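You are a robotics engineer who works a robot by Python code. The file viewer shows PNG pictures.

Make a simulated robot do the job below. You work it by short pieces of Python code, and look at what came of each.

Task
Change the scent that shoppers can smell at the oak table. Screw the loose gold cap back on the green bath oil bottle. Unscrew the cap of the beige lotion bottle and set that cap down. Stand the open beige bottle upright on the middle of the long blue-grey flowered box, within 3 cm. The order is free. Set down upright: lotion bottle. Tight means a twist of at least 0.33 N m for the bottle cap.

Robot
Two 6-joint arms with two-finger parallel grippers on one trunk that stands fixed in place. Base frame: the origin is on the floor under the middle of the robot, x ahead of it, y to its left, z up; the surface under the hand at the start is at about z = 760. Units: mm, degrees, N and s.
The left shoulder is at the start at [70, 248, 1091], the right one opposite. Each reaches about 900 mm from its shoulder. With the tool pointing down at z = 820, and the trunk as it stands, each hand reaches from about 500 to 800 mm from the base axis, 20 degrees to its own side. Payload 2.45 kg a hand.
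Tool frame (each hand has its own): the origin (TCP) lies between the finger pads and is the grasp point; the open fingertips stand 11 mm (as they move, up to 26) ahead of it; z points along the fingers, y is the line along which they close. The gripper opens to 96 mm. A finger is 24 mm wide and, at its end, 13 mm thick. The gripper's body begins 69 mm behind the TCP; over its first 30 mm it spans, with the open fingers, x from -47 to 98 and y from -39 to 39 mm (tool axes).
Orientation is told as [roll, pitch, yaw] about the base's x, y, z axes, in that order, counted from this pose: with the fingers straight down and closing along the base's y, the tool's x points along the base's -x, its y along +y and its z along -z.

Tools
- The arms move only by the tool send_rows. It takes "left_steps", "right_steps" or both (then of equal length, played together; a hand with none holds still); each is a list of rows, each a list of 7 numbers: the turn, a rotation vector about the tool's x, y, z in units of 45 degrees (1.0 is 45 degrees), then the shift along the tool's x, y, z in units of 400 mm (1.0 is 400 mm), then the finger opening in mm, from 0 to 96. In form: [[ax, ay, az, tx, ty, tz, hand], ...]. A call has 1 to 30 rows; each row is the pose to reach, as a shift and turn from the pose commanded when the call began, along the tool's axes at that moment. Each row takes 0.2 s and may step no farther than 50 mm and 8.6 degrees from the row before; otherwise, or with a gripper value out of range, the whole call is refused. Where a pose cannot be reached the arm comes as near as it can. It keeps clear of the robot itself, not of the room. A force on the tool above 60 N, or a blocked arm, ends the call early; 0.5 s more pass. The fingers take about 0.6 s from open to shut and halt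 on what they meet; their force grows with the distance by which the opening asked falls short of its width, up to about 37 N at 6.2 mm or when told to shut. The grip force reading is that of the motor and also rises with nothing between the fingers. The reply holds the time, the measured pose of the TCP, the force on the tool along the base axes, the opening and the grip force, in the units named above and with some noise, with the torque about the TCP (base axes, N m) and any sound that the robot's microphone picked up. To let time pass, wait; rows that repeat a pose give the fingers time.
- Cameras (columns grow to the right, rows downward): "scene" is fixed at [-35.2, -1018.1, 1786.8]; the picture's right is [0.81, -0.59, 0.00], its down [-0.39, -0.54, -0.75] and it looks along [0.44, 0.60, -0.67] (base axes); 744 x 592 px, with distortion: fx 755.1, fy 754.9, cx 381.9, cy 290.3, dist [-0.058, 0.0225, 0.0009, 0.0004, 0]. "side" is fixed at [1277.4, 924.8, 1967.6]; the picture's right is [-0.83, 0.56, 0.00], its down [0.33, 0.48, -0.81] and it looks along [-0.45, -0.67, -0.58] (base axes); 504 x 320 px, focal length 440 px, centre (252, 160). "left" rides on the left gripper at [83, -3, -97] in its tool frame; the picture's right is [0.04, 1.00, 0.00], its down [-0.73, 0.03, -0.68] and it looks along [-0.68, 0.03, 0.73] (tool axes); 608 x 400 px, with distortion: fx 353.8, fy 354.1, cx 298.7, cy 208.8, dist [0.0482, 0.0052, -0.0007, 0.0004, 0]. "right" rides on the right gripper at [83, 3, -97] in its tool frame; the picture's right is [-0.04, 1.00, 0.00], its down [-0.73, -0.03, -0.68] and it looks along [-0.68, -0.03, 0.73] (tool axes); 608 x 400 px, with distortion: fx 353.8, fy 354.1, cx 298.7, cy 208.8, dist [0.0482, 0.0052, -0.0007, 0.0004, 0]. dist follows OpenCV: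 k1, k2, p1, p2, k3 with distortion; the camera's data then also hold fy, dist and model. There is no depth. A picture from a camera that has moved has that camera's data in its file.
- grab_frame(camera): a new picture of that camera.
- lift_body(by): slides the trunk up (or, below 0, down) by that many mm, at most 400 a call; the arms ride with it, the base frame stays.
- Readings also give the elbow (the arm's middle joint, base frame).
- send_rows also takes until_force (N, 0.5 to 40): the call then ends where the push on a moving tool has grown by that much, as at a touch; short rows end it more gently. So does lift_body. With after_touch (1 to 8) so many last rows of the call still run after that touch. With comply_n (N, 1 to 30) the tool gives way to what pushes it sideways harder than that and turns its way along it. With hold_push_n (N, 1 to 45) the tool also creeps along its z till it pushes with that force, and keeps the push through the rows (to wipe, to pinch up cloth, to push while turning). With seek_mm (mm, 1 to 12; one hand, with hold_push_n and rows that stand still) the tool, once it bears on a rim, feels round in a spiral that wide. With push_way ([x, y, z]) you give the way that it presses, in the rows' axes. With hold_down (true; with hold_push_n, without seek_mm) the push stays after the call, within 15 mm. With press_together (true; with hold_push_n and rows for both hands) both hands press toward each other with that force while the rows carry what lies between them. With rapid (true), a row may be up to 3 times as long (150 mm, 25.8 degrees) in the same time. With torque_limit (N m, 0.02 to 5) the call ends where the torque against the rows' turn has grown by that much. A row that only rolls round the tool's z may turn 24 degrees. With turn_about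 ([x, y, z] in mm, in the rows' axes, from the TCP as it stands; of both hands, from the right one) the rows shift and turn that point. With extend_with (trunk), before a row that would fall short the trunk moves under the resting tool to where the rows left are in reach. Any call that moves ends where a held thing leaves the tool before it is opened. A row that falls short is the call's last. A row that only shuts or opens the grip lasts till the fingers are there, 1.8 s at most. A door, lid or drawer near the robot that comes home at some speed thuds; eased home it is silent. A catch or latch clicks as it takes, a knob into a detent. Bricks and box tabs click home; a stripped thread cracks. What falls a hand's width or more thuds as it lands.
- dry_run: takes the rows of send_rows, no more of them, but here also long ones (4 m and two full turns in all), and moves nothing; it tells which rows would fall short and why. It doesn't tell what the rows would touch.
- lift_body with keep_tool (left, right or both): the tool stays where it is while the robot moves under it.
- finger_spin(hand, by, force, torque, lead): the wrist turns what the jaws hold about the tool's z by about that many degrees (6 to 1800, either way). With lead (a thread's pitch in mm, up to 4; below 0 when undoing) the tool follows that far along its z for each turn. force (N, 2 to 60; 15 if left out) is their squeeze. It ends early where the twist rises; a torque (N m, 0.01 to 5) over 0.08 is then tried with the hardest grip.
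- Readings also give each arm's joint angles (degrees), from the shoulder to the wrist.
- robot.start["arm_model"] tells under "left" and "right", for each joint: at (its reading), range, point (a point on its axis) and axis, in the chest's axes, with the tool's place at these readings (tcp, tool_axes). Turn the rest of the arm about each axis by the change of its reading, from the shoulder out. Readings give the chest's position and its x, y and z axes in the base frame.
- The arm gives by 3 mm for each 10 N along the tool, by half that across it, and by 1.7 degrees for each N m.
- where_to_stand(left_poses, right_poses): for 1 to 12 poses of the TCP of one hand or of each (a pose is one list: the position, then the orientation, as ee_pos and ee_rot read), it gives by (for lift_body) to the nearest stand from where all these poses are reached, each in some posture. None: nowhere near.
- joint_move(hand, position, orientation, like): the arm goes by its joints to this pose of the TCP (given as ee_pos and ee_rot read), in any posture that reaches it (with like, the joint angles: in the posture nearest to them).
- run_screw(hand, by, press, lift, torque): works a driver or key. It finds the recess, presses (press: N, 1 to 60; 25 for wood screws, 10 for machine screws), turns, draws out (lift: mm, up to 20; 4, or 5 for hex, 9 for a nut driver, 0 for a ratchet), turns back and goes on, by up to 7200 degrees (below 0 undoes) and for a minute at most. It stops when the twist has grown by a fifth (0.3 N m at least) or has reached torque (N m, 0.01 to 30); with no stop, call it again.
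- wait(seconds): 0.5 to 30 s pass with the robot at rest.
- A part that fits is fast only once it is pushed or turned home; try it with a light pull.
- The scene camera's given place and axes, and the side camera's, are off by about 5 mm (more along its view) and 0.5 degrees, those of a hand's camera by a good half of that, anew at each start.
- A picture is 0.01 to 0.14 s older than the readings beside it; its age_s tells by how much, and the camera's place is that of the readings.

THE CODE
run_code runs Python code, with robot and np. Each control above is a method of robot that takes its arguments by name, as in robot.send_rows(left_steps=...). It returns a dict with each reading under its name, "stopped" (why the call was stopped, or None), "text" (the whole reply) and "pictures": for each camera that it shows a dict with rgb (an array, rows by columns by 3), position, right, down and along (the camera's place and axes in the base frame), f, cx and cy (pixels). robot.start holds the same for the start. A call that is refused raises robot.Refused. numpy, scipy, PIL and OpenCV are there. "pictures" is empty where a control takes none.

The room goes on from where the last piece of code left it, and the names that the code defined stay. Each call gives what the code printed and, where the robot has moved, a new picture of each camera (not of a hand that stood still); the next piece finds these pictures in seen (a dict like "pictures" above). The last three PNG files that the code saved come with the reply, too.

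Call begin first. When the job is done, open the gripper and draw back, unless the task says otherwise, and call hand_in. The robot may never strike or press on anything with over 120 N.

Request:
begin()

```text
The code runs in /workdir/runs/start0.
time_s: 0.0
left_ee_pos: [563.1, 248.0, 1108.5]
left_ee_rot: [0.0, 0.1, 0.0]
left_ft_force: [1.1, 0.5, -0.2]
left_moment: [0.05, 0.01, 0.01]
left_finger_gap: 95.9
left_gripper_force: 0.1
left_joint angles: [154.1, 0.0, 0.0, 87.9, 0.0, -66.0, 0.0]
left_elbow: [261.8, 250.2, 1416.7]
right_ee_pos: [491.6, -419.7, 1160.8]
right_ee_rot: [0.1, 0.0, 0.0]
right_ft_force: [0.7, -0.5, -1.0]
right_moment: [-0.02, 0.02, 0.01]
right_finger_gap: 95.9
right_gripper_force: 0.1
right_joint angles: [167.0, 25.1, 0.0, 90.7, -25.1, -76.2, 0.2]
right_elbow: [177.1, -407.1, 1415.5]
trunk travel left (down, up): [-575.0, 265.0]
chest position: [4.4, -1.7, 1090.9]
chest axes: [[1.0, 0.0002, -0.0033], [-0.0002, 1.0, 0.0008], [0.0033, -0.0008, 1.0]]
at 0 s; pictures: scene, right, left, side
```

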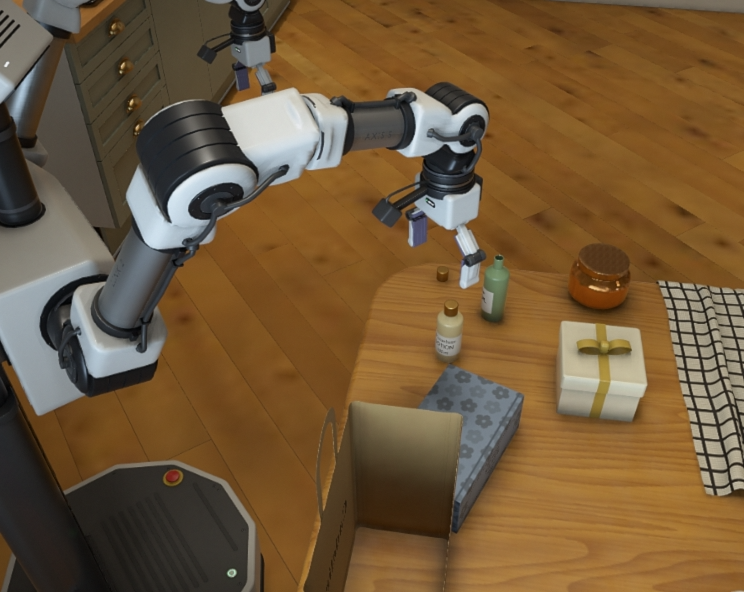

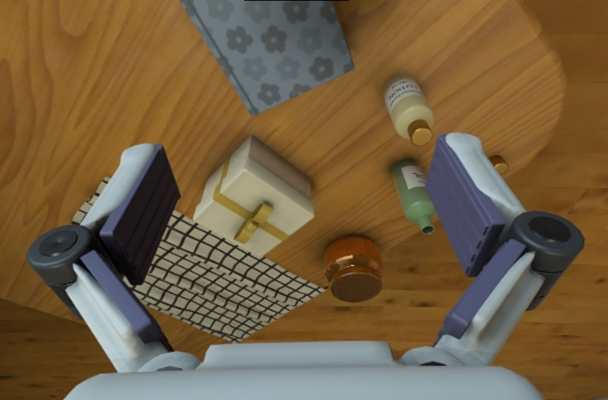

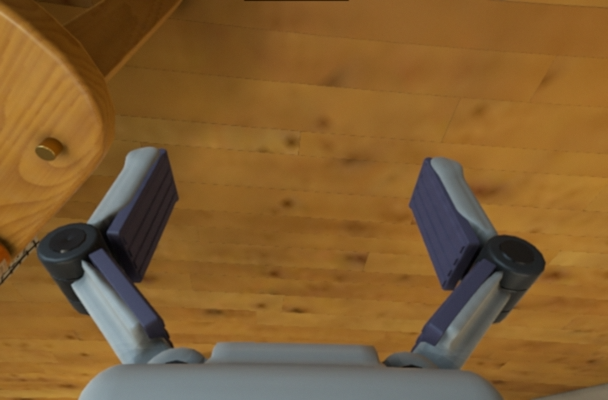

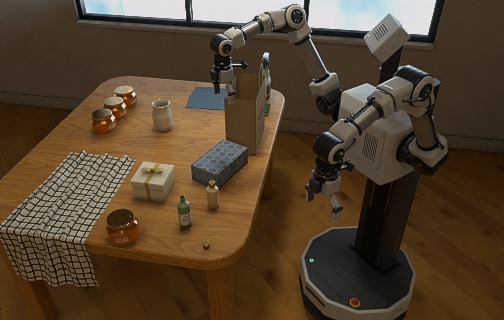

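```python
import cv2, json
from PIL import Image
print(robot.start.keys())
for k,v in robot.start['pictures'].items():
    print(k,{a:b for a,b in v.items() if a!='rgb'})
print(robot.start['arm_model'])
def crop(p,box,s,name):
    im=Image.fromarray(p['rgb']).crop(box); im=im.resize((im.width*s,im.height*s),Image.BICUBIC); im.save(name)
P=robot.start['pictures']
crop(P['scene'],(400,230,660,450),4,'a.png')
crop(P['side'],(90,120,290,280),5,'b.png')
crop(P['right'],(300,30,560,310),4,'c.png')
```

```text
dict_keys(['stopped', 'text', 'time_s', 'left_ee_pos', 'left_ee_rot', 'left_ft_force', 'left_moment', 'left_finger_gap', 'left_gripper_force', 'left_joint angles', 'left_elbow', 'right_ee_pos', 'right_ee_rot', 'right_ft_force', 'right_moment', 'right_finger_gap', 'right_gripper_force', 'right_joint angles', 'right_elbow', 'trunk travel left (down, up)', 'chest position', 'chest axes', 'pictures', 'arm_model'])
scene {'position': array([  -35.2, -1018.1,  1786.8]), 'right': array([ 0.8081, -0.589 ,  0.    ]), 'down': array([-0.3926, -0.5386, -0.7455]), 'along': array([ 0.4391,  0.6025, -0.6665]), 'f': 755.1, 'cx': 381.9, 'cy': 290.3, 'fy': 754.9, 'dist': array([-0.058 ,  0.0225,  0.0009,  0.0004,  0.    ]), 'model': 'radial', 'age_s': 0.029}
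right {'position': array([ 407.7, -416.5, 1256.7]), 'right': array([3.830e-02, 9.992e-01, 3.000e-04]), 'down': array([ 0.7348, -0.0284,  0.6777]), 'along': array([ 0.6772, -0.0258, -0.7354]), 'f': 353.8, 'cx': 298.7, 'cy': 208.8, 'fy': 354.1, 'dist': array([ 0.0482,  0.0052, -0.0007,  0.0004,  0.    ]), 'model': 'radial', 'age_s': 0.036}
left {'position': array([ 479.8,  244.6, 1206.3]), 'right': array([-4.060e-02,  9.992e-01,  7.000e-04]), 'down': array([0.7329, 0.0293, 0.6797]), 'along': array([ 0.6791,  0.0281, -0.7335]), 'f': 353.8, 'cx': 298.7, 'cy': 208.8, 'fy': 354.1, 'dist': array([ 0.0482,  0.0052, -0.0007,  0.0004,  0.    ]), 'model': 'radial', 'age_s': 0.038}
side {'position': array([1277.4,  924.8, 1967.6]), 'right': array([-0.8292,  0.559 ,  0.    ]), 'down': array([ 0.325 ,  0.4821, -0.8136]), 'along': array([-0.4548, -0.6746, -0.5814]), 'f': 439.6, 'cx': 252.0, 'cy': 160.0, 'age_s': 0.033}
{'left': {'at': [154.08, 0.0, 0.0, 87.95, 0.0, -66.0, 0.0], 'range': [[-66.0, 170.0], [-23.0, 147.0], [0.0, 0.0], [2.0, 144.0], [-164.0, 164.0], [-115.0, 115.0], [-172.0, 172.0]], 'point': [[66.4, 176.8, 0.3], [66.4, 249.1, 0.3], [115.3, 249.2, 101.8], [257.4, 249.4, 325.3], [361.1, 249.4, 313.7], [554.9, 249.4, 228.7], [555.2, 249.3, 173.7]], 'axis': [[0.0, -1.0, 0.0008], [-0.9008, 0.0004, 0.4342], [0.0, 0.0, 0.0], [0.0, 1.0, -0.0009], [-0.9158, 0.0003, 0.4016], [0.0, -1.0, 0.0008], [-0.0056, 0.0008, 1.0]], 'slides': [False, False, False, False, False, False, False], 'tcp': [556.0, 249.2, 22.1], 'tool_axes': [[-1.0, 0.0, -0.0056], [0.0, 1.0, -0.0008], [0.0056, -0.0008, -1.0]]}, 'right': {'at': [166.99, 25.07, 0.0, 90.65, -25.09, -76.25, 0.24], 'range': [[-66.0, 170.0], [-23.0, 147.0], [0.0, 0.0], [2.0, 144.0], [-164.0, 164.0], [-115.0, 115.0], [-172.0, 172.0]], 'point':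 [[66.4, -175.0, 0.6], [66.4, -247.3, 0.7], [89.0, -295.0, 100.3], [172.1, -406.3, 325.8], [275.6, -419.0, 330.0], [481.4, -418.0, 280.9], [481.7, -418.0, 225.9]], 'axis': [[0.0, -1.0, 0.0008], [0.9751, -0.0002, -0.2219], [0.0, 0.0, 0.0], [0.0941, 0.9061, 0.4125], [0.9727, 0.0046, -0.232], [0.0048, -1.0, 0.0], [0.0059, 0.0, -1.0]], 'slides': [False, False, False, False, False, False, False], 'tcp': [482.6, -418.0, 74.3], 'tool_axes': [[-1.0, -0.0007, -0.0059], [-0.0007, 1.0, 0.0], [0.0059, 0.0, -1.0]]}}
at 0 s; pictures: a.png, b.png, c.png
```

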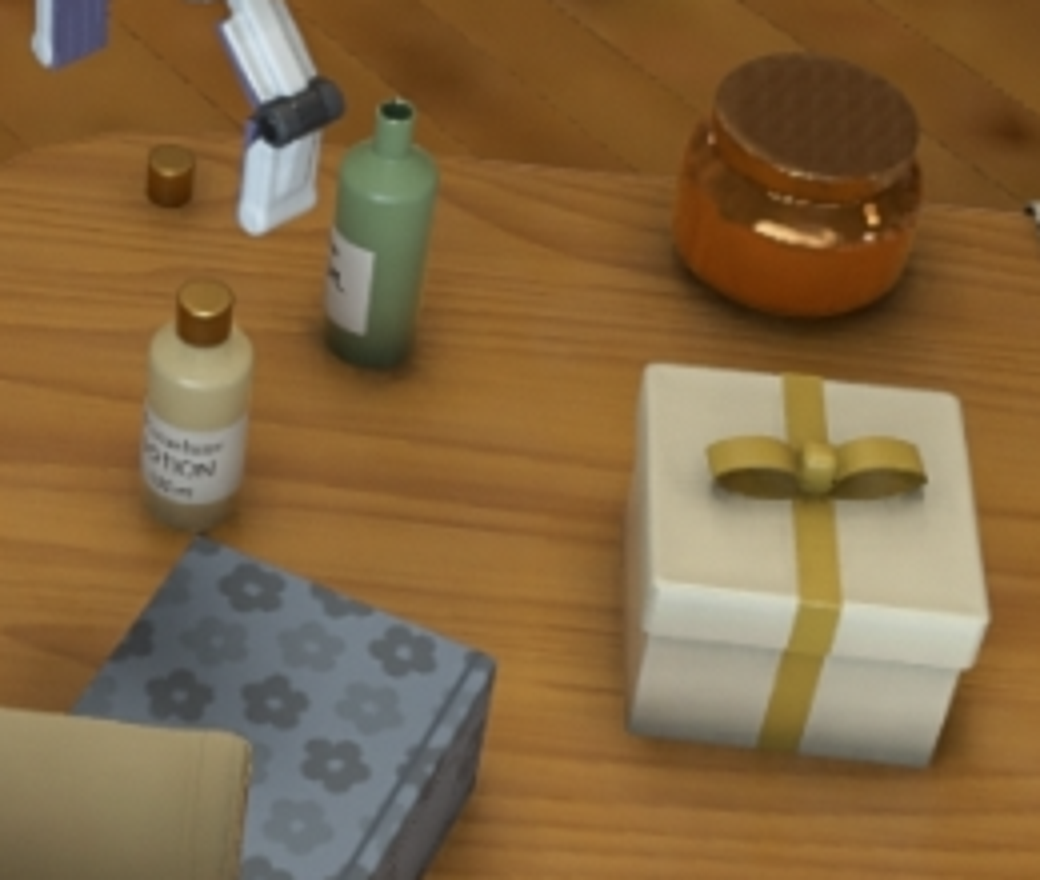

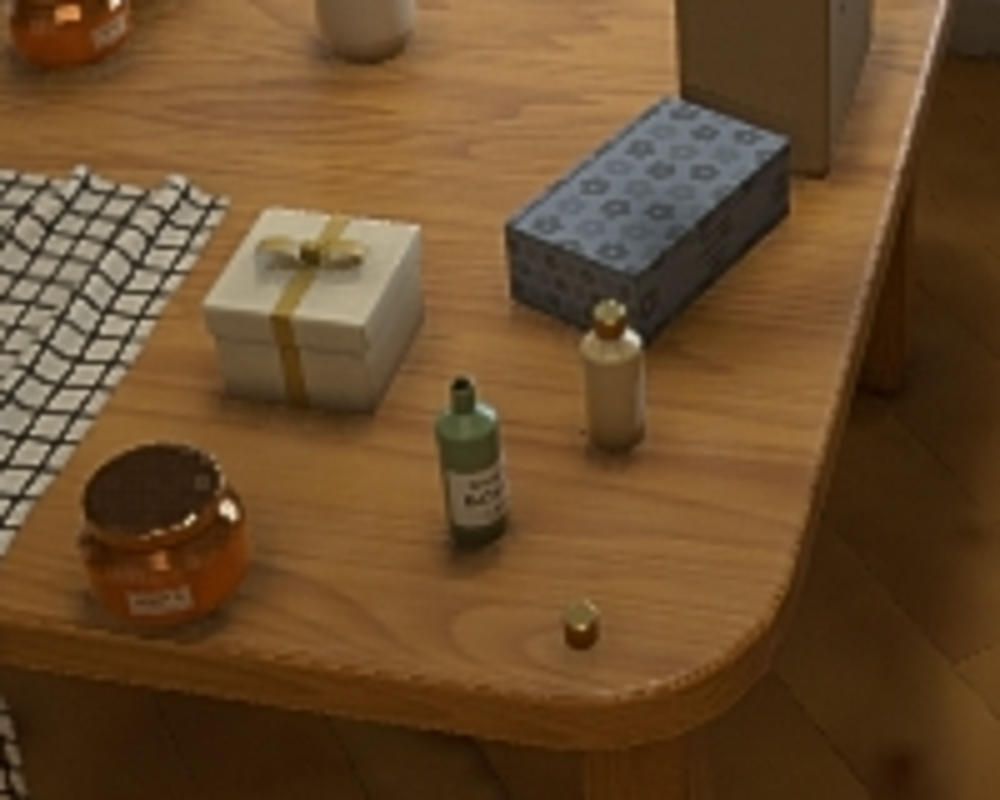

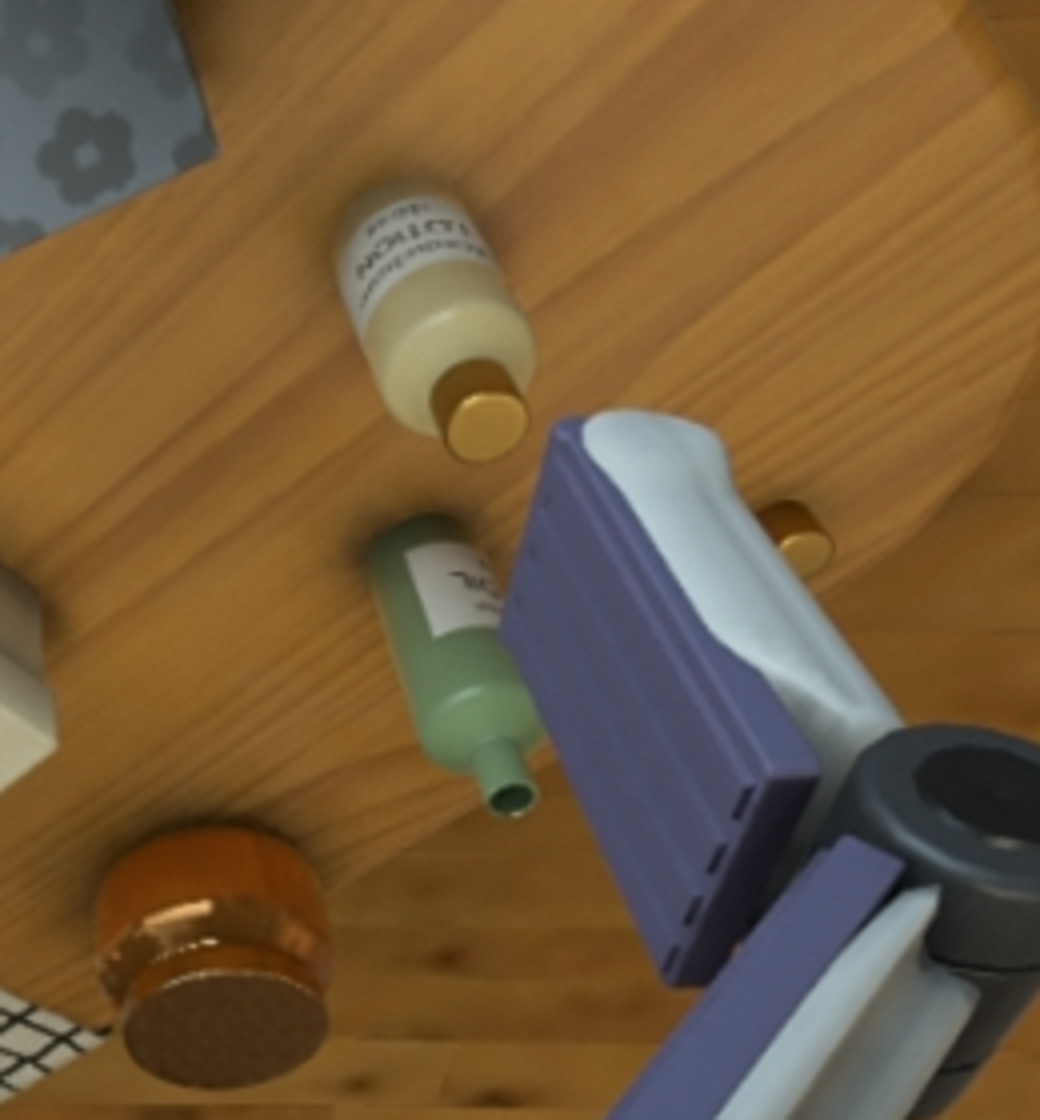

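```python
from scipy.spatial.transform import Rotation as Rot
def Kd(p):
    K=np.array([[p['f'],0,p['cx']],[0,p.get('fy',p['f']),p['cy']],[0,0,1.]]); d=np.array(p.get('dist',np.zeros(5)),float); return K,d
def camR(p):
    M=np.array([p['right'],p['down'],p['along']],float).T
    U,S,Vt=np.linalg.svd(M); return U@Vt
def ray(p,u,v):
    K,d=Kd(p); x=cv2.undistortPoints(np.array([[[u,v]]],float),K,d)[0,0]
    r=camR(p)@np.array([x[0],x[1],1.]); return np.array(p['position'],float), r/np.linalg.norm(r)
def onz(p,u,v,z):
    o,r=ray(p,u,v); return o+r*(z-o[2])/r[2]
def proj(p,X):
    K,d=Kd(p); X=np.atleast_2d(np.array(X,float)); Xc=(X-p['position'])@camR(p)
    return cv2.projectPoints(Xc,np.zeros(3),np.zeros(3),K,d)[0][:,0,:].squeeze()
def tri(obs):
    A=np.zeros((3,3));b=np.zeros(3);rs=[]
    for p,u,v in obs:
        o,r=ray(p,u,v); M=np.eye(3)-np.outer(r,r); A+=M;b+=M@o; rs.append((o,M))
    X=np.linalg.solve(A,b); return X.round(1),[round(float(np.linalg.norm(M@(X-o))),1) for o,M in rs]
sc=lambda u,v:(P['scene'],400+(u+.5)/4-.5,230+(v+.5)/4-.5)
sd=lambda u,v:(P['side'],90+(u+.5)/5-.5,120+(v+.5)/5-.5)
rt=lambda u,v:(P['right'],300+(u+.5)/4-.5,30+(v+.5)/4-.5)
print('green mouth',tri([sc(396,110),sd(461,384),rt(511,797)]))
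print('beige cap top',tri([sc(205,298),sd(609,311),rt(486,425)]))
print('cap top',tri([sc(171,158),sd(581,612),rt(806,553),(P['left'],45,153)]))
print('box corner near lotion',tri([sc(200,537),sd(632,277),rt(217,157)]))
print('box corner 2',tri([sc(495,660),sd(507,225),(P['right'],253,114)]))
for u,v in [(507,225),(632,277),(790,137),(671,97)]:
    print(onz(*sd(u,v),830))
print('jar top',tri([sc(816,115),sd(153,485),rt(225,1030)]))
```

```text
green mouth (array([ 787. , -257.3,  898.2]), [8.2, 9.4, 12.5])
beige cap top (array([ 642.4, -291. ,  882.3]), [8.4, 8.7, 13.0])
cap top (array([ 779.1, -108.3,  774.9]), [11.8, 10.3, 13.3, 8.9])
box corner near lotion (array([ 577.4, -370.3,  836.7]), [7.6, 9.4, 12.9])
box corner 2 (array([ 631.5, -495.7,  834.6]), [5.6, 9.7, 11.8])
[ 628.81063548 -515.9577277   830.        ]
[ 575.60322102 -389.77113728  830.        ]
[ 346.44365396 -492.65928123  830.        ]
[ 402.7641133  -613.19284089  830.        ]
jar top (array([1005.3, -337.8,  844.2]), [8.6, 10.7, 12.2])
at 0 s; pictures: none, as the robot has not moved
```

```python
R0=np.diag([-1.,1,-1])
def R_of(rpy): return Rot.from_euler('xyz',rpy,degrees=True).as_matrix()@R0
def rpy_of(R): return Rot.from_matrix(R@R0.T).as_euler('xyz',degrees=True)
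ST=dict(robot.start)
GAP={'left':96,'right':96}
def upd(r):
    for k,v in r.items():
        if k!='pictures': ST[k]=v
    return r
def pose(h): return np.array(ST[h+'_ee_pos'],float),R_of(ST[h+'_ee_rot'])
def show(r=None,hs=('left','right')):
    if r is not None and r.get('stopped'): print('STOPPED:',r['stopped'])
    for h in hs:
        print(h,ST[h+'_ee_pos'],ST[h+'_ee_rot'],'F',ST[h+'_ft_force'],'M',ST[h+'_moment'],'gap',ST[h+'_finger_gap'],'gf',ST[h+'_gripper_force'],'J',ST[h+'_joint angles'],'elb',ST[h+'_elbow'])
def mkrows(h,pos,R=None,gap=None,step=25,dstep=6,n=None,frm=None):
    p0,Rc=frm if frm is not None else pose(h)
    if R is None: R=Rc
    if pos is None: pos=p0
    if gap is None: gap=GAP[h]
    d=Rc.T@(np.array(pos,float)-p0); rv=Rot.from_matrix(Rc.T@R).as_rotvec(degrees=True)
    if n is None: n=int(max(1,np.ceil(np.linalg.norm(d)/step),np.ceil(np.linalg.norm(rv)/dstep)))
    return [list(rv*(i/n)/45)+list(d*(i/n)/400)+[float(gap)] for i in range(1,n+1)]
def move(h,pos=None,R=None,gap=None,step=25,dstep=6,quiet=False,**kw):
    p0,Rc=pose(h)
    if pos is None: pos=p0
    if R is None: R=Rc
    if gap is not None: GAP[h]=gap
    while True:
        rows=mkrows(h,pos,R,None,step,dstep)
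        last=len(rows)<=30
        r=upd(robot.send_rows(**{h+'_steps':rows[:30]},**kw))
        if last or r['stopped']: break
    if not quiet: show(r,(h,))
    return r
def dry(h,pos,R):
    rows=mkrows(h,pos,R,None,50,8)
    if len(rows)>30: rows=mkrows(h,pos,R,n=30)
    return robot.dry_run(**{h+'_steps':rows})['text']
def Rside(az,tilt=0):
    # tool z horizontal towards azimuth az, tilted down by tilt, camera on top
    a,t=np.radians([az,tilt]); z=np.array([np.cos(a)*np.cos(t),np.sin(a)*np.cos(t),-np.sin(t)])
    y=np.array([np.sin(a),-np.cos(a),0]); x=np.cross(y,z); return np.array([x,y,z]).T
print(Rside(0,0),rpy_of(Rside(0,1)))
for uv in [(305,590),(345,410),(378,290),(410,266),(480,266),(660,282)]: print('edge',onz(P['scene'],*uv,758).round())
for uv in [(272,150),(250,245),(232,262),(205,266),(120,256)]: print('edge s',onz(P['side'],*uv,758).round())
print('bag bottom',onz(P['side'],255,155,758),onz(P['side'],226,140,758))
print('bag top',tri([(P['scene'],350,403),(P['side'],258,101)]),tri([(P['scene'],461,414),(P['side'],224,95)]))
print('gift',onz(P['scene'],605,345,850))
```

```text
[[ 0.  0.  1.]
 [ 0. -1.  0.]
 [ 1.  0. -0.]] [  0.  89. 180.]
edge [ 177. -541.  758.]
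edge [ 407. -303.  758.]
edge [637. -83. 758.]
edge [736. -61. 758.]
edge [ 856. -148.  758.]
edge [1127. -408.  758.]
edge s [ 203. -494.  758.]
edge s [642. -31. 758.]
edge s [741.   1. 758.]
edge s [830. -37. 758.]
edge s [1063. -250.  758.]
bag bottom [ 296.1335832  -504.92917965  758.        ] [ 342.99163991 -696.32223527  758.        ]
bag top (array([ 290. , -498.4, 1050.2]), [3.3, 3.3]) (array([ 390.9, -605.1, 1062.6]), [4.8, 4.8])
gift [ 810.26060586 -513.19477559  850.        ]
at 0 s; pictures: none, as the robot has not moved
```

```python
V=[]
def snap(cam='right'):
    r=robot.grab_frame(camera=cam); return r['pictures'][cam]
move('right',[580,-230,1100],R_of([0,0,0]))
V.append(snap())
move('right',[600,-180,1020],R_of([0,0,0]))
V.append(snap())
crop(V[0],(0,0,608,400),2,'a.png');crop(V[1],(0,0,608,400),2,'b.png')
```

```text
right [577.5, -229.0, 1101.0] [0.1, 0.1, 0.0] F [-0.1, -0.2, -0.4] M [0.0, -0.01, 0.0] gap 95.9 gf 0.1 J [151.6, -2.6, 0.0, 85.2, 2.6, -66.3, 0.1] elb [276.1, -231.8, 1406.1]
right [600.1, -179.6, 1022.9] [0.0, 0.1, 0.1] F [0.0, -0.1, -0.5] M [0.0, -0.04, -0.01] gap 95.9 gf 0.0 J [143.5, -9.1, 0.0, 85.5, 8.6, -57.9, 0.8] elb [315.0, -184.7, 1370.5]
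at 4 s; pictures: scene, right, side, a.png, b.png
```

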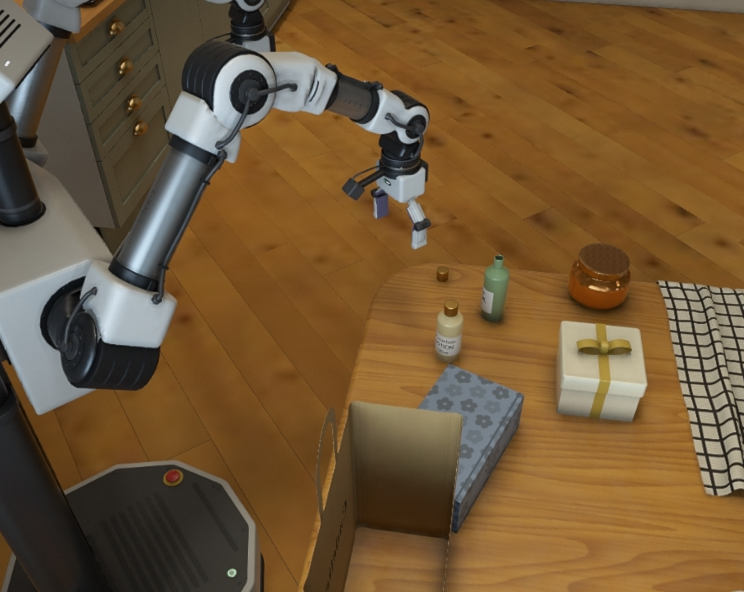

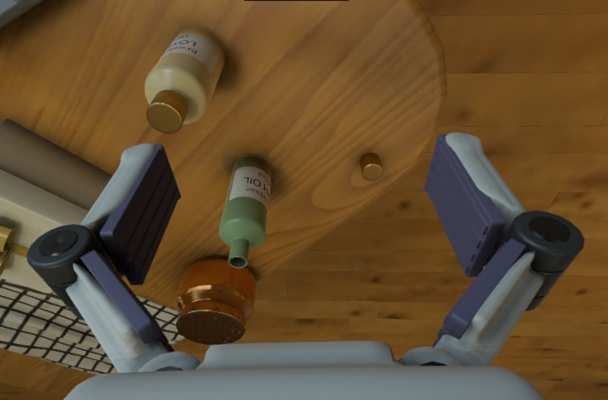

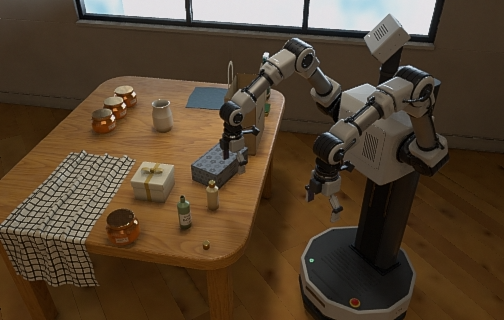

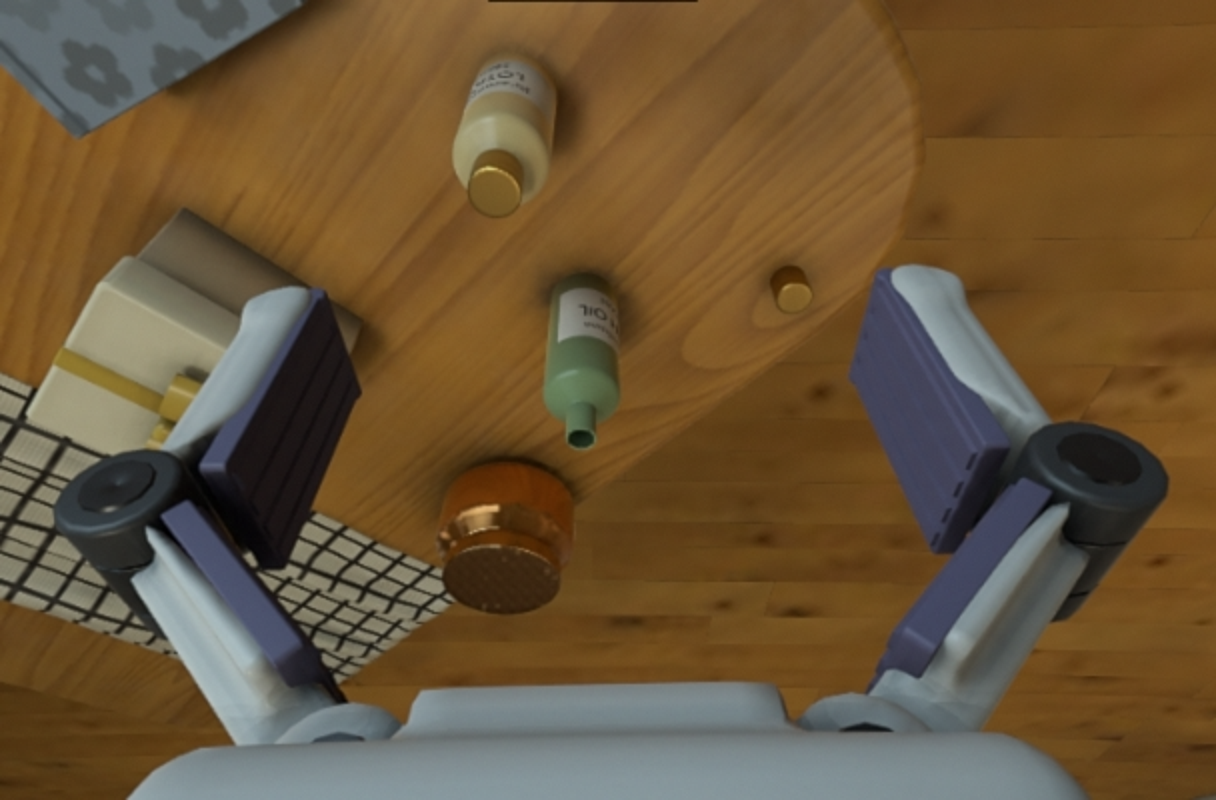

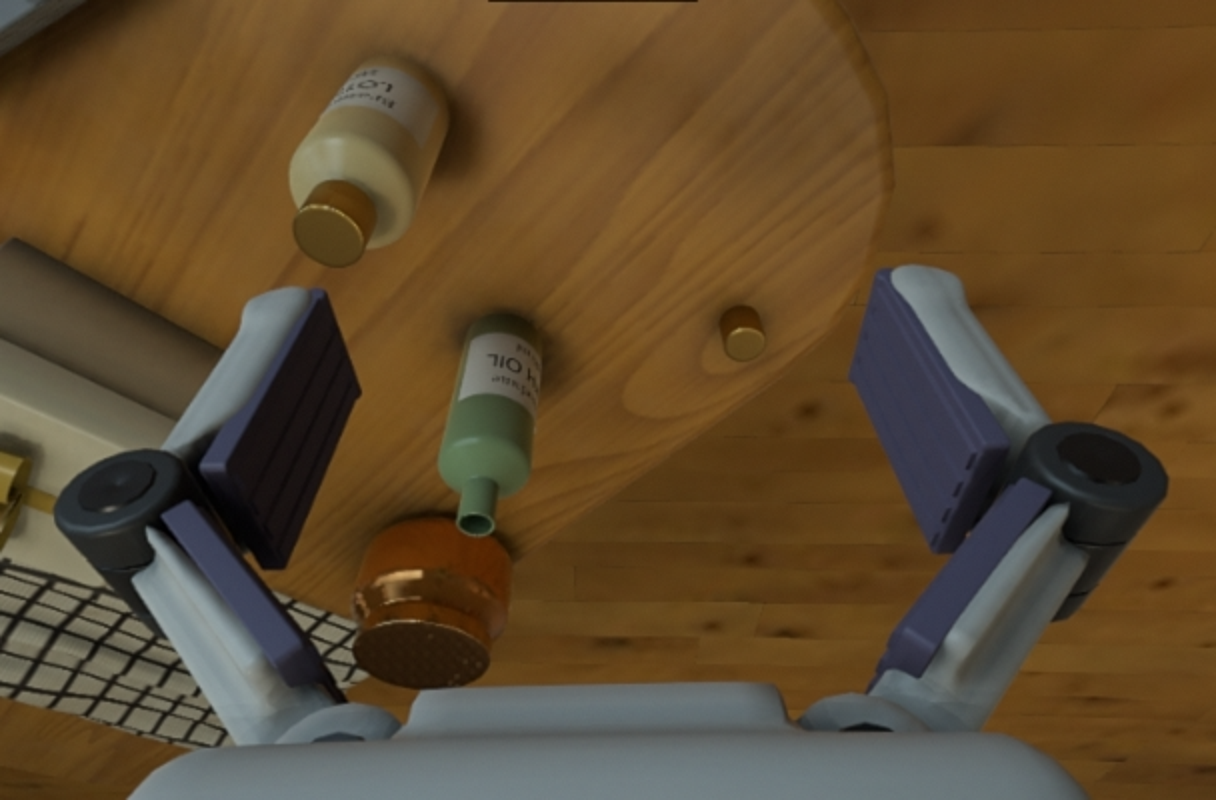

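```python
def snap(cam='right'):
    r=robot.grab_frame(camera=cam); p=r['pictures'][cam]
    return p
VP=[]
for pos,rpy in [([680,-310,1030],[0,0,70]),([690,-140,1000],[0,0,-70]),([680,-230,1020],[0,25,0])]:
    print(dry('right',pos,R_of(rpy))[:300])
r=robot.grab_frame(camera='right'); print(r.keys()); print(r['text'])
```

```text
every row is in reach
every row is in reach
right hand would fall short: row 4 (row 4: joint 5 at its end (1 is at the shoulder); short by 9.0 mm and 2.0 degrees; no clear posture reaches the last pose from here; it does with the tool turned by [19.0, -21.0, -9.0] degrees about the base axes; with extend_with the robot looks for a place from 
dict_keys(['stopped', 'text', 'taken', 'pictures'])
taken
at 4 s; pictures: scene, side
```

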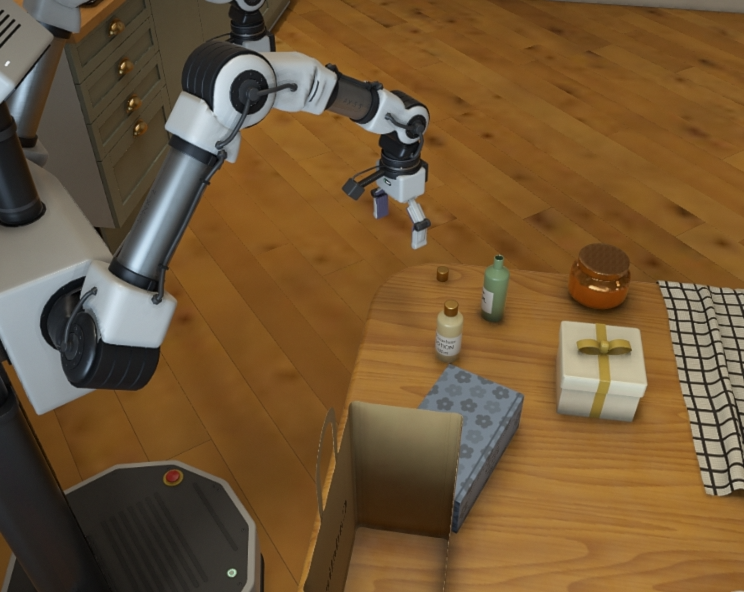

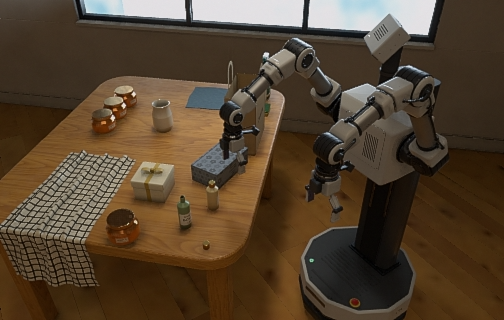

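```python
move('right',[690,-130,1000],R_of([0,0,-70])); V.append(snap())
move('right',[690,-330,1020],R_of([0,0,70])); V.append(snap())
move('right',[690,-200,960],R_of([0,0,0]),step=20); V.append(snap())
for i,n in zip((2,3,4),'abc'): crop(V[i],(0,0,608,400),2,n+'.png')
```

```text
right [690.1, -128.8, 998.9] [0.2, -0.4, -70.3] F [0.0, 0.7, -0.5] M [-0.02, 0.02, 0.0] gap 95.9 gf 0.1 J [126.6, -12.0, 0.0, 55.9, 7.2, -69.7, 77.4] elb [382.1, -174.2, 1284.2]
right [691.3, -331.8, 1017.2] [0.2, -0.2, 70.1] F [0.3, -0.1, -0.8] M [0.02, 0.04, 0.01] gap 95.9 gf 0.1 J [127.9, 8.4, 0.0, 55.7, -5.1, -71.8, -75.2] elb [381.3, -303.1, 1292.9]
right [689.3, -199.7, 958.6] [-0.3, 0.0, 0.1] F [0.2, 0.0, 0.0] M [0.02, 0.03, 0.02] gap 95.9 gf 0.0 J [125.5, -5.2, 0.0, 62.5, 3.0, -62.6, 2.8] elb [390.3, -212.1, 1283.5]
at 16 s; pictures: scene, right, side, a.png, b.png, c.png
```

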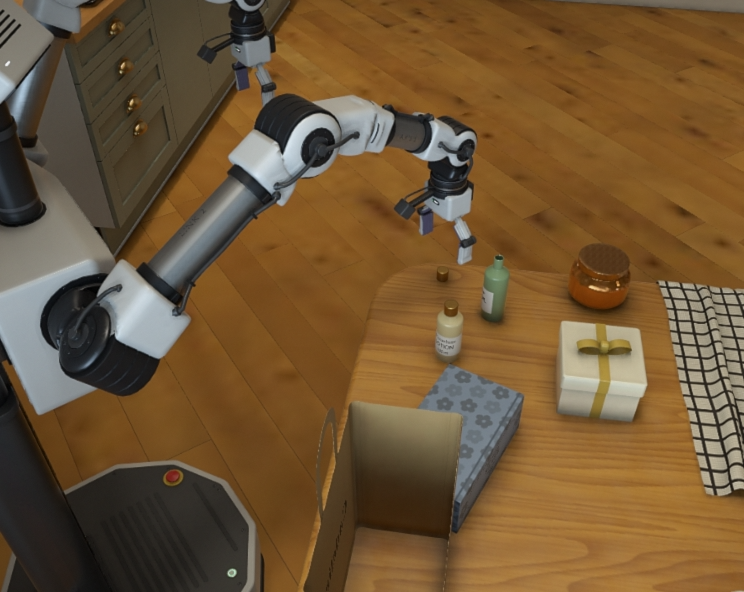

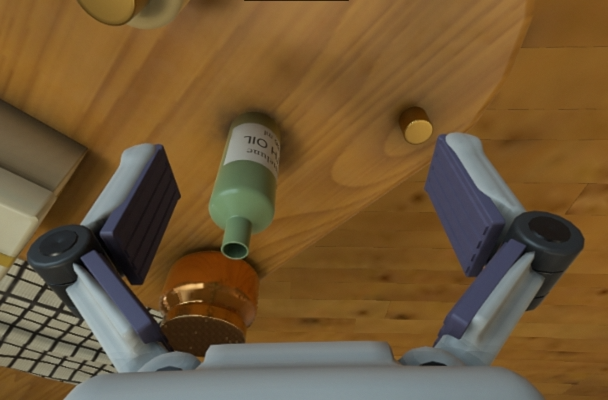

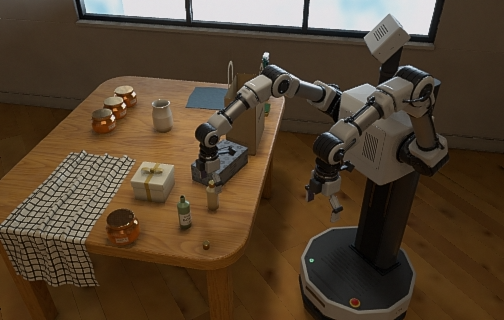

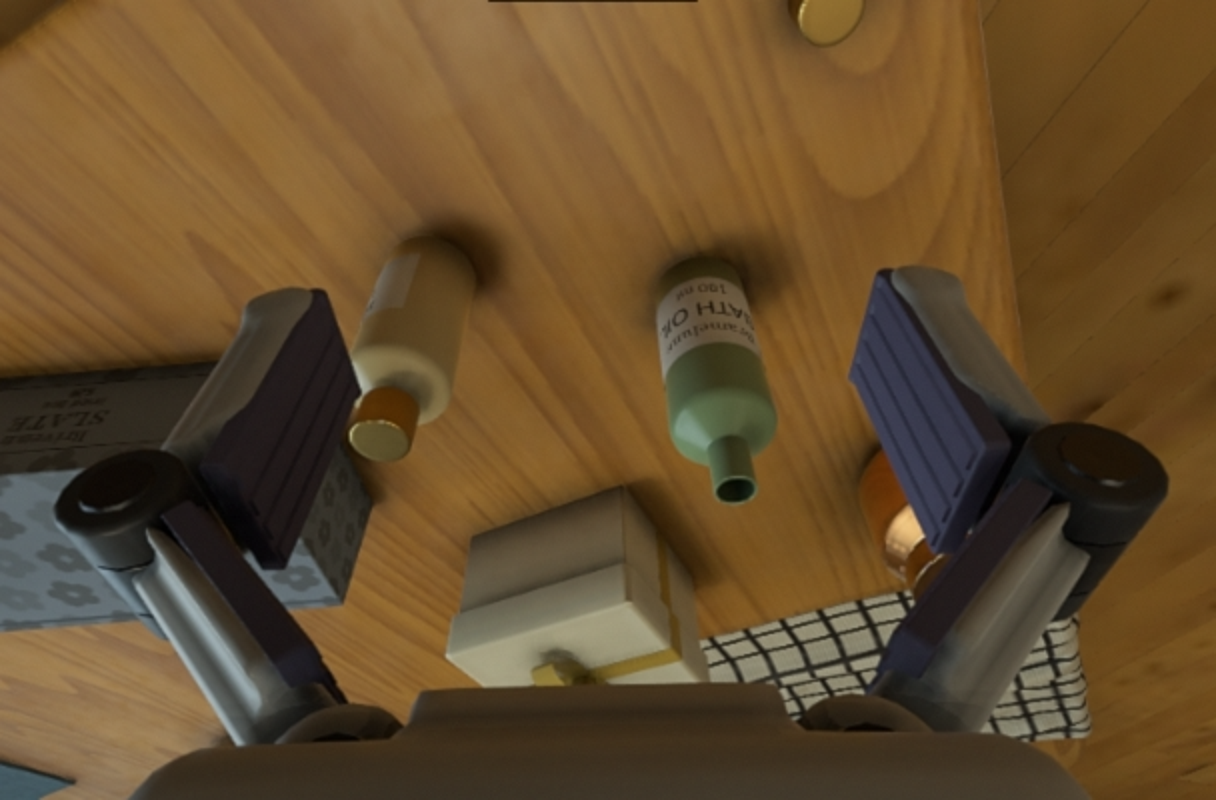

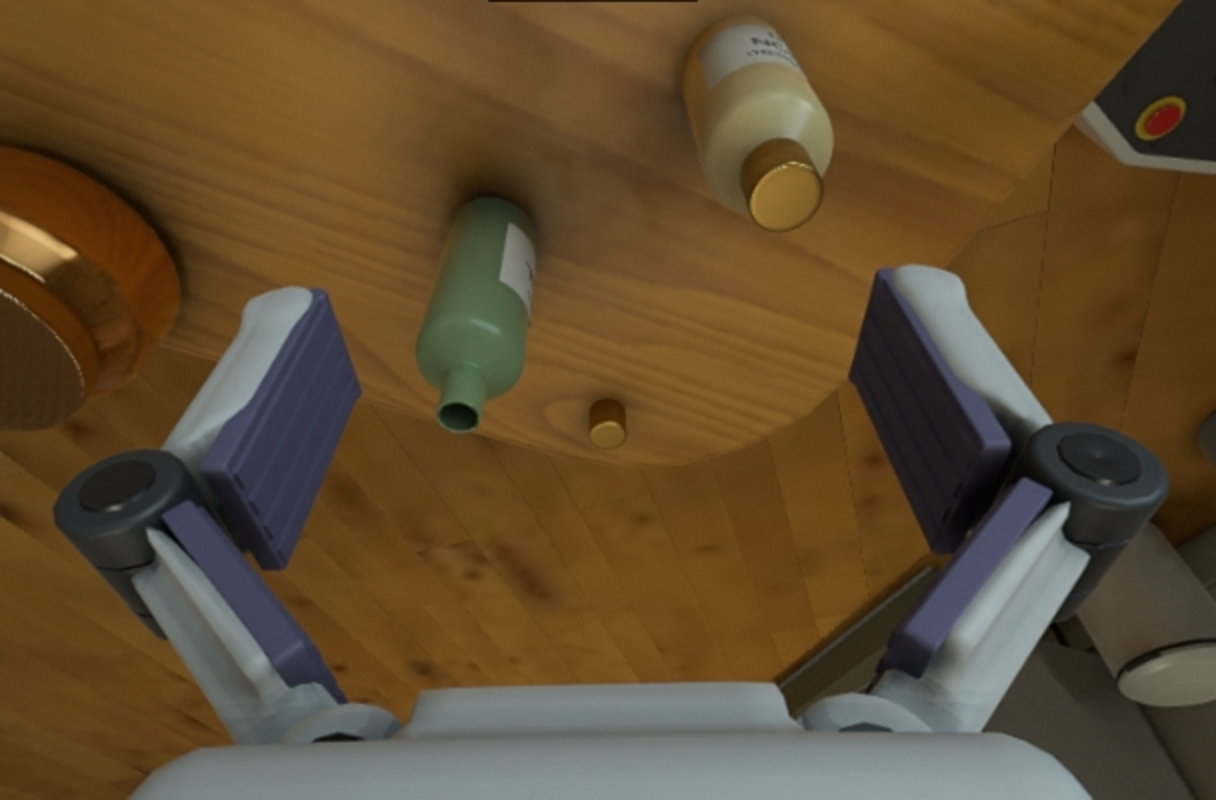

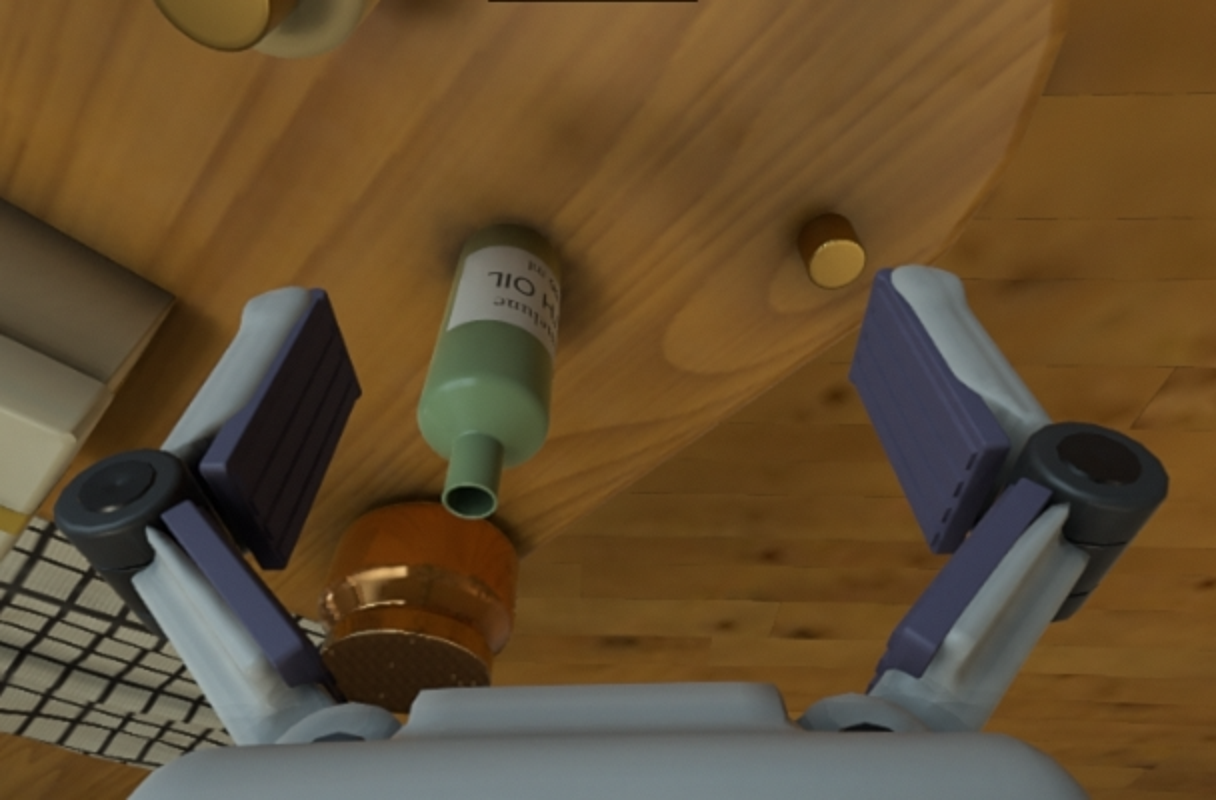

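```python
from scipy.optimize import least_squares
h2=lambda u,v:((u+.5)/2-.5,(v+.5)/2-.5)
views=[P['right']]+V
obs={'g':{0:rt(511,797)[1:],1:h2(581,437),2:h2(476,523),3:h2(735,488),4:h2(458,416),5:h2(470,500)},
     'b':{0:rt(486,425)[1:],1:h2(494,191),2:h2(329,235),3:h2(378,439),4:h2(785,196)},
     'c':{1:h2(794,296),2:h2(744,343),4:h2(607,433),5:h2(836,263),3:h2(831,14)}}
for k,o in obs.items(): print(k,tri([(views[i],*uv) for i,uv in o.items()]))
def corr(p,x):
    q=dict(p); Rc=camR(p); Rn=Rc@Rot.from_rotvec(x[3:6],degrees=True).as_matrix()
    q['position']=np.array(p['position'])+Rc@x[:3]; q['right'],q['down'],q['along']=Rn.T; return q
def res(x):
    r=[]
    for j,(k,o) in enumerate(obs.items()):
        for i,uv in o.items(): r+=list((proj(corr(views[i],x),x[6+3*j:9+3*j])-uv)/0.6)
    return np.r_[r,x[:3]/3,x[3:6]/0.3]
x0=np.r_[np.zeros(6),787,-257,898,642,-291,882,779,-108,775]
s=least_squares(res,x0); print(s.x.round(2)); print((res(s.x)*0.6).round(1)); print(np.sqrt(np.diag(np.linalg.inv(s.jac.T@s.jac))).round(2))
CR=s.x[:6]
def circ(c,r,n=48):
    t=np.linspace(0,2*np.pi,n); return np.array(c)+r*np.c_[np.cos(t),np.sin(t),0*t]
def overlay(p,curves,box,s):
    im=np.array(Image.fromarray(p['rgb']).crop(box).resize(((box[2]-box[0])*s,(box[3]-box[1])*s),Image.BICUBIC))
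    for c in curves:
        uv=np.atleast_2d(proj(p,c)); uv=(uv-box[:2]+.5)*s-.5
        for a in uv: cv2.circle(im,(int(round(a[0])),int(round(a[1]))),1,(255,0,0),-1)
    return im
G,B,C=s.x[6:9],s.x[9:12],s.x[12:15]
tiles=[]
for X,r in ((G,8.5),(B,12),(C,10.5)):
    row=[]
    for i in range(1,6):
        q=corr(views[i],CR); u,v=proj(q,X).round().astype(int)
        row.append(overlay(q,[circ(X,r,24)],(u-24,v-24,u+24,v+24),6))
    tiles.append(np.hstack(row))
Image.fromarray(np.vstack(tiles)).save('a.png')
```

```text
g (array([ 788.3, -244.9,  897.9]), [2.6, 1.4, 1.9, 1.2, 1.9, 0.7])
b (array([ 641.9, -278.3,  880.7]), [1.7, 0.4, 1.6, 0.3, 1.5])
c (array([780.1, -95.6, 770.4]), [2.1, 1.8, 1.1, 2.0, 1.6])
[-1.9700e+00  1.7400e+00  1.5000e+00 -7.0000e-01  5.1000e-01 -1.5000e-01
  7.8785e+02 -2.4322e+02  9.0597e+02  6.4506e+02 -2.7714e+02  8.8824e+02
  7.7722e+02 -9.8310e+01  7.8618e+02]
[ 0.2  0.2  0.3 -0.2  1.  -0.5 -0.3 -0.3  0.1 -0.7 -0.7  1.2  0.2  1.1
 -0.  -0.2  0.3  0.   0.3 -0.   0.5 -0.6 -0.4  0.6  0.4  0.2  0.1  0.
 -0.8  1.  -1.  -1.1 -0.4  0.3  0.3 -1.4  1.  -0.3]
[0.69 2.14 2.27 0.12 0.12 0.13 0.43 0.38 3.14 0.49 0.37 3.13 0.63 0.55
 3.55]
at 16 s; pictures: a.png
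```

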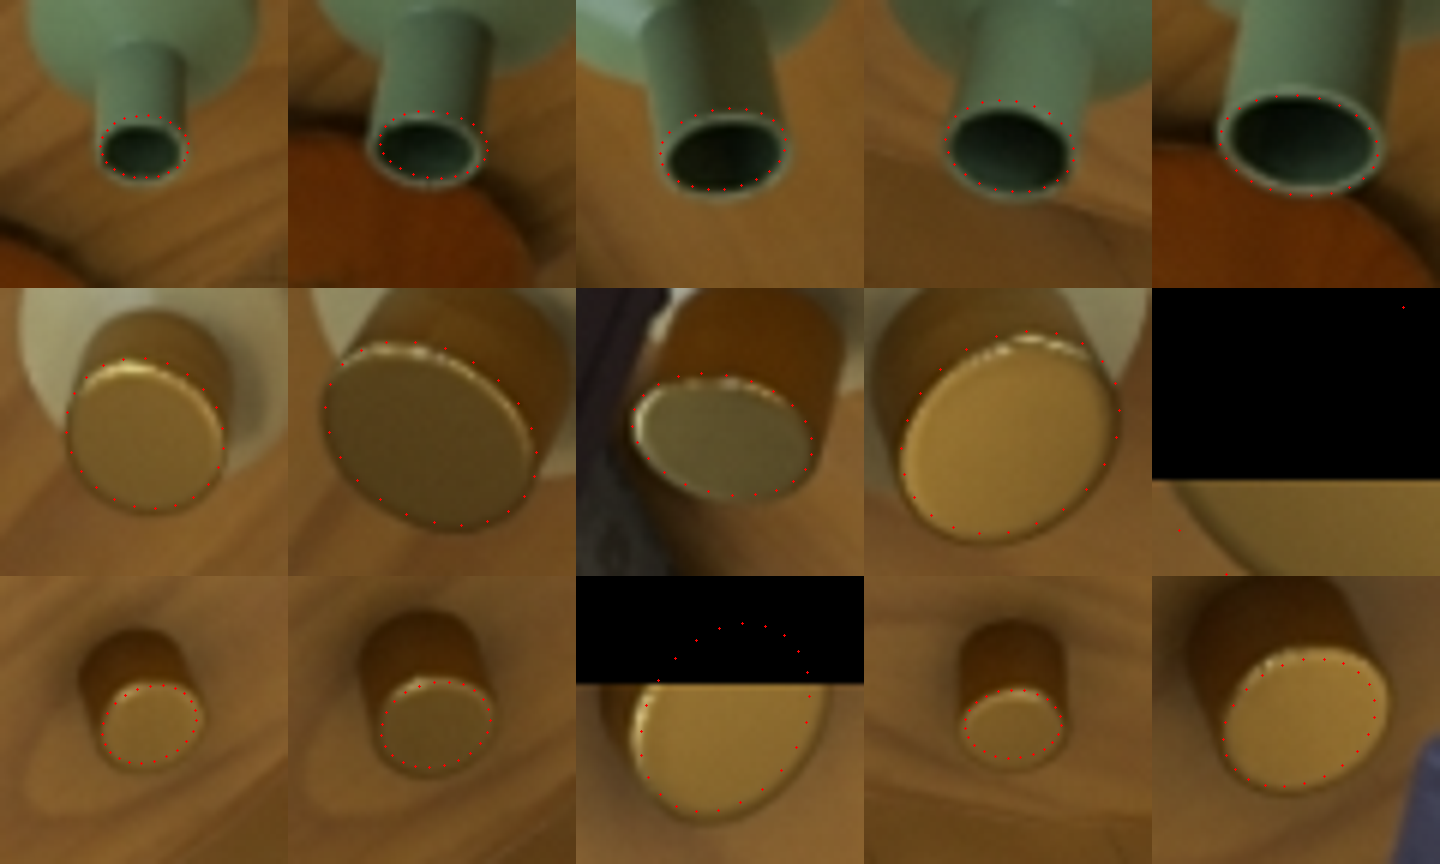

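```python
q=corr(views[1],CR)
for uv in [(862,0),(900,50),(922,120),(916,200),(870,290),(750,385),(580,500)]: print('edge',onz(q,*h2(*uv),760).round())
q=corr(views[4],CR)
for uv in [(1175,0),(1075,120),(970,240),(850,375),(760,440),(660,465),(500,443)]: print('edge',onz(q,*h2(*uv),760).round())
def P6(pos,R): return [float(a) for a in pos]+[float(a) for a in rpy_of(R)]
for W in [(660,-110),(680,-120),(640,-130)]:
  for az in (-60,-75,-90):
    for tilt in (10,):
        r=robot.where_to_stand(left_poses=[P6([*W,820],Rside(az,tilt))],right_poses=[P6([*W,900],R_of([0,0,0])),P6([*W,990],R_of([0,0,0]))])
        print(W,az,tilt,r['text'][:200])
```

```text
edge [607. -85. 760.]
edge [632. -58. 760.]
edge [672. -34. 760.]
edge [723. -23. 760.]
edge [791. -36. 760.]
edge [ 879. -112.  760.]
edge [1018. -257.  760.]
edge [ 464. -227.  760.]
edge [ 498. -188.  760.]
edge [ 546. -139.  760.]
edge [620. -64. 760.]
edge [688. -26. 760.]
edge [762. -28. 760.]
edge [861. -93. 760.]
(660, -110) -60 10 by: 0.0
(660, -110) -75 10 by: -100.0
(660, -110) -90 10 by: -100.0
(680, -120) -60 10 by: 0.0
(680, -120) -75 10 by: 0.0
(680, -120) -90 10 by: None
(640, -130) -60 10 by: 100.0
(640, -130) -75 10 by: 0.0
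(640, -130) -90 10 by: -100.0
at 16 s; pictures: scene, side
```

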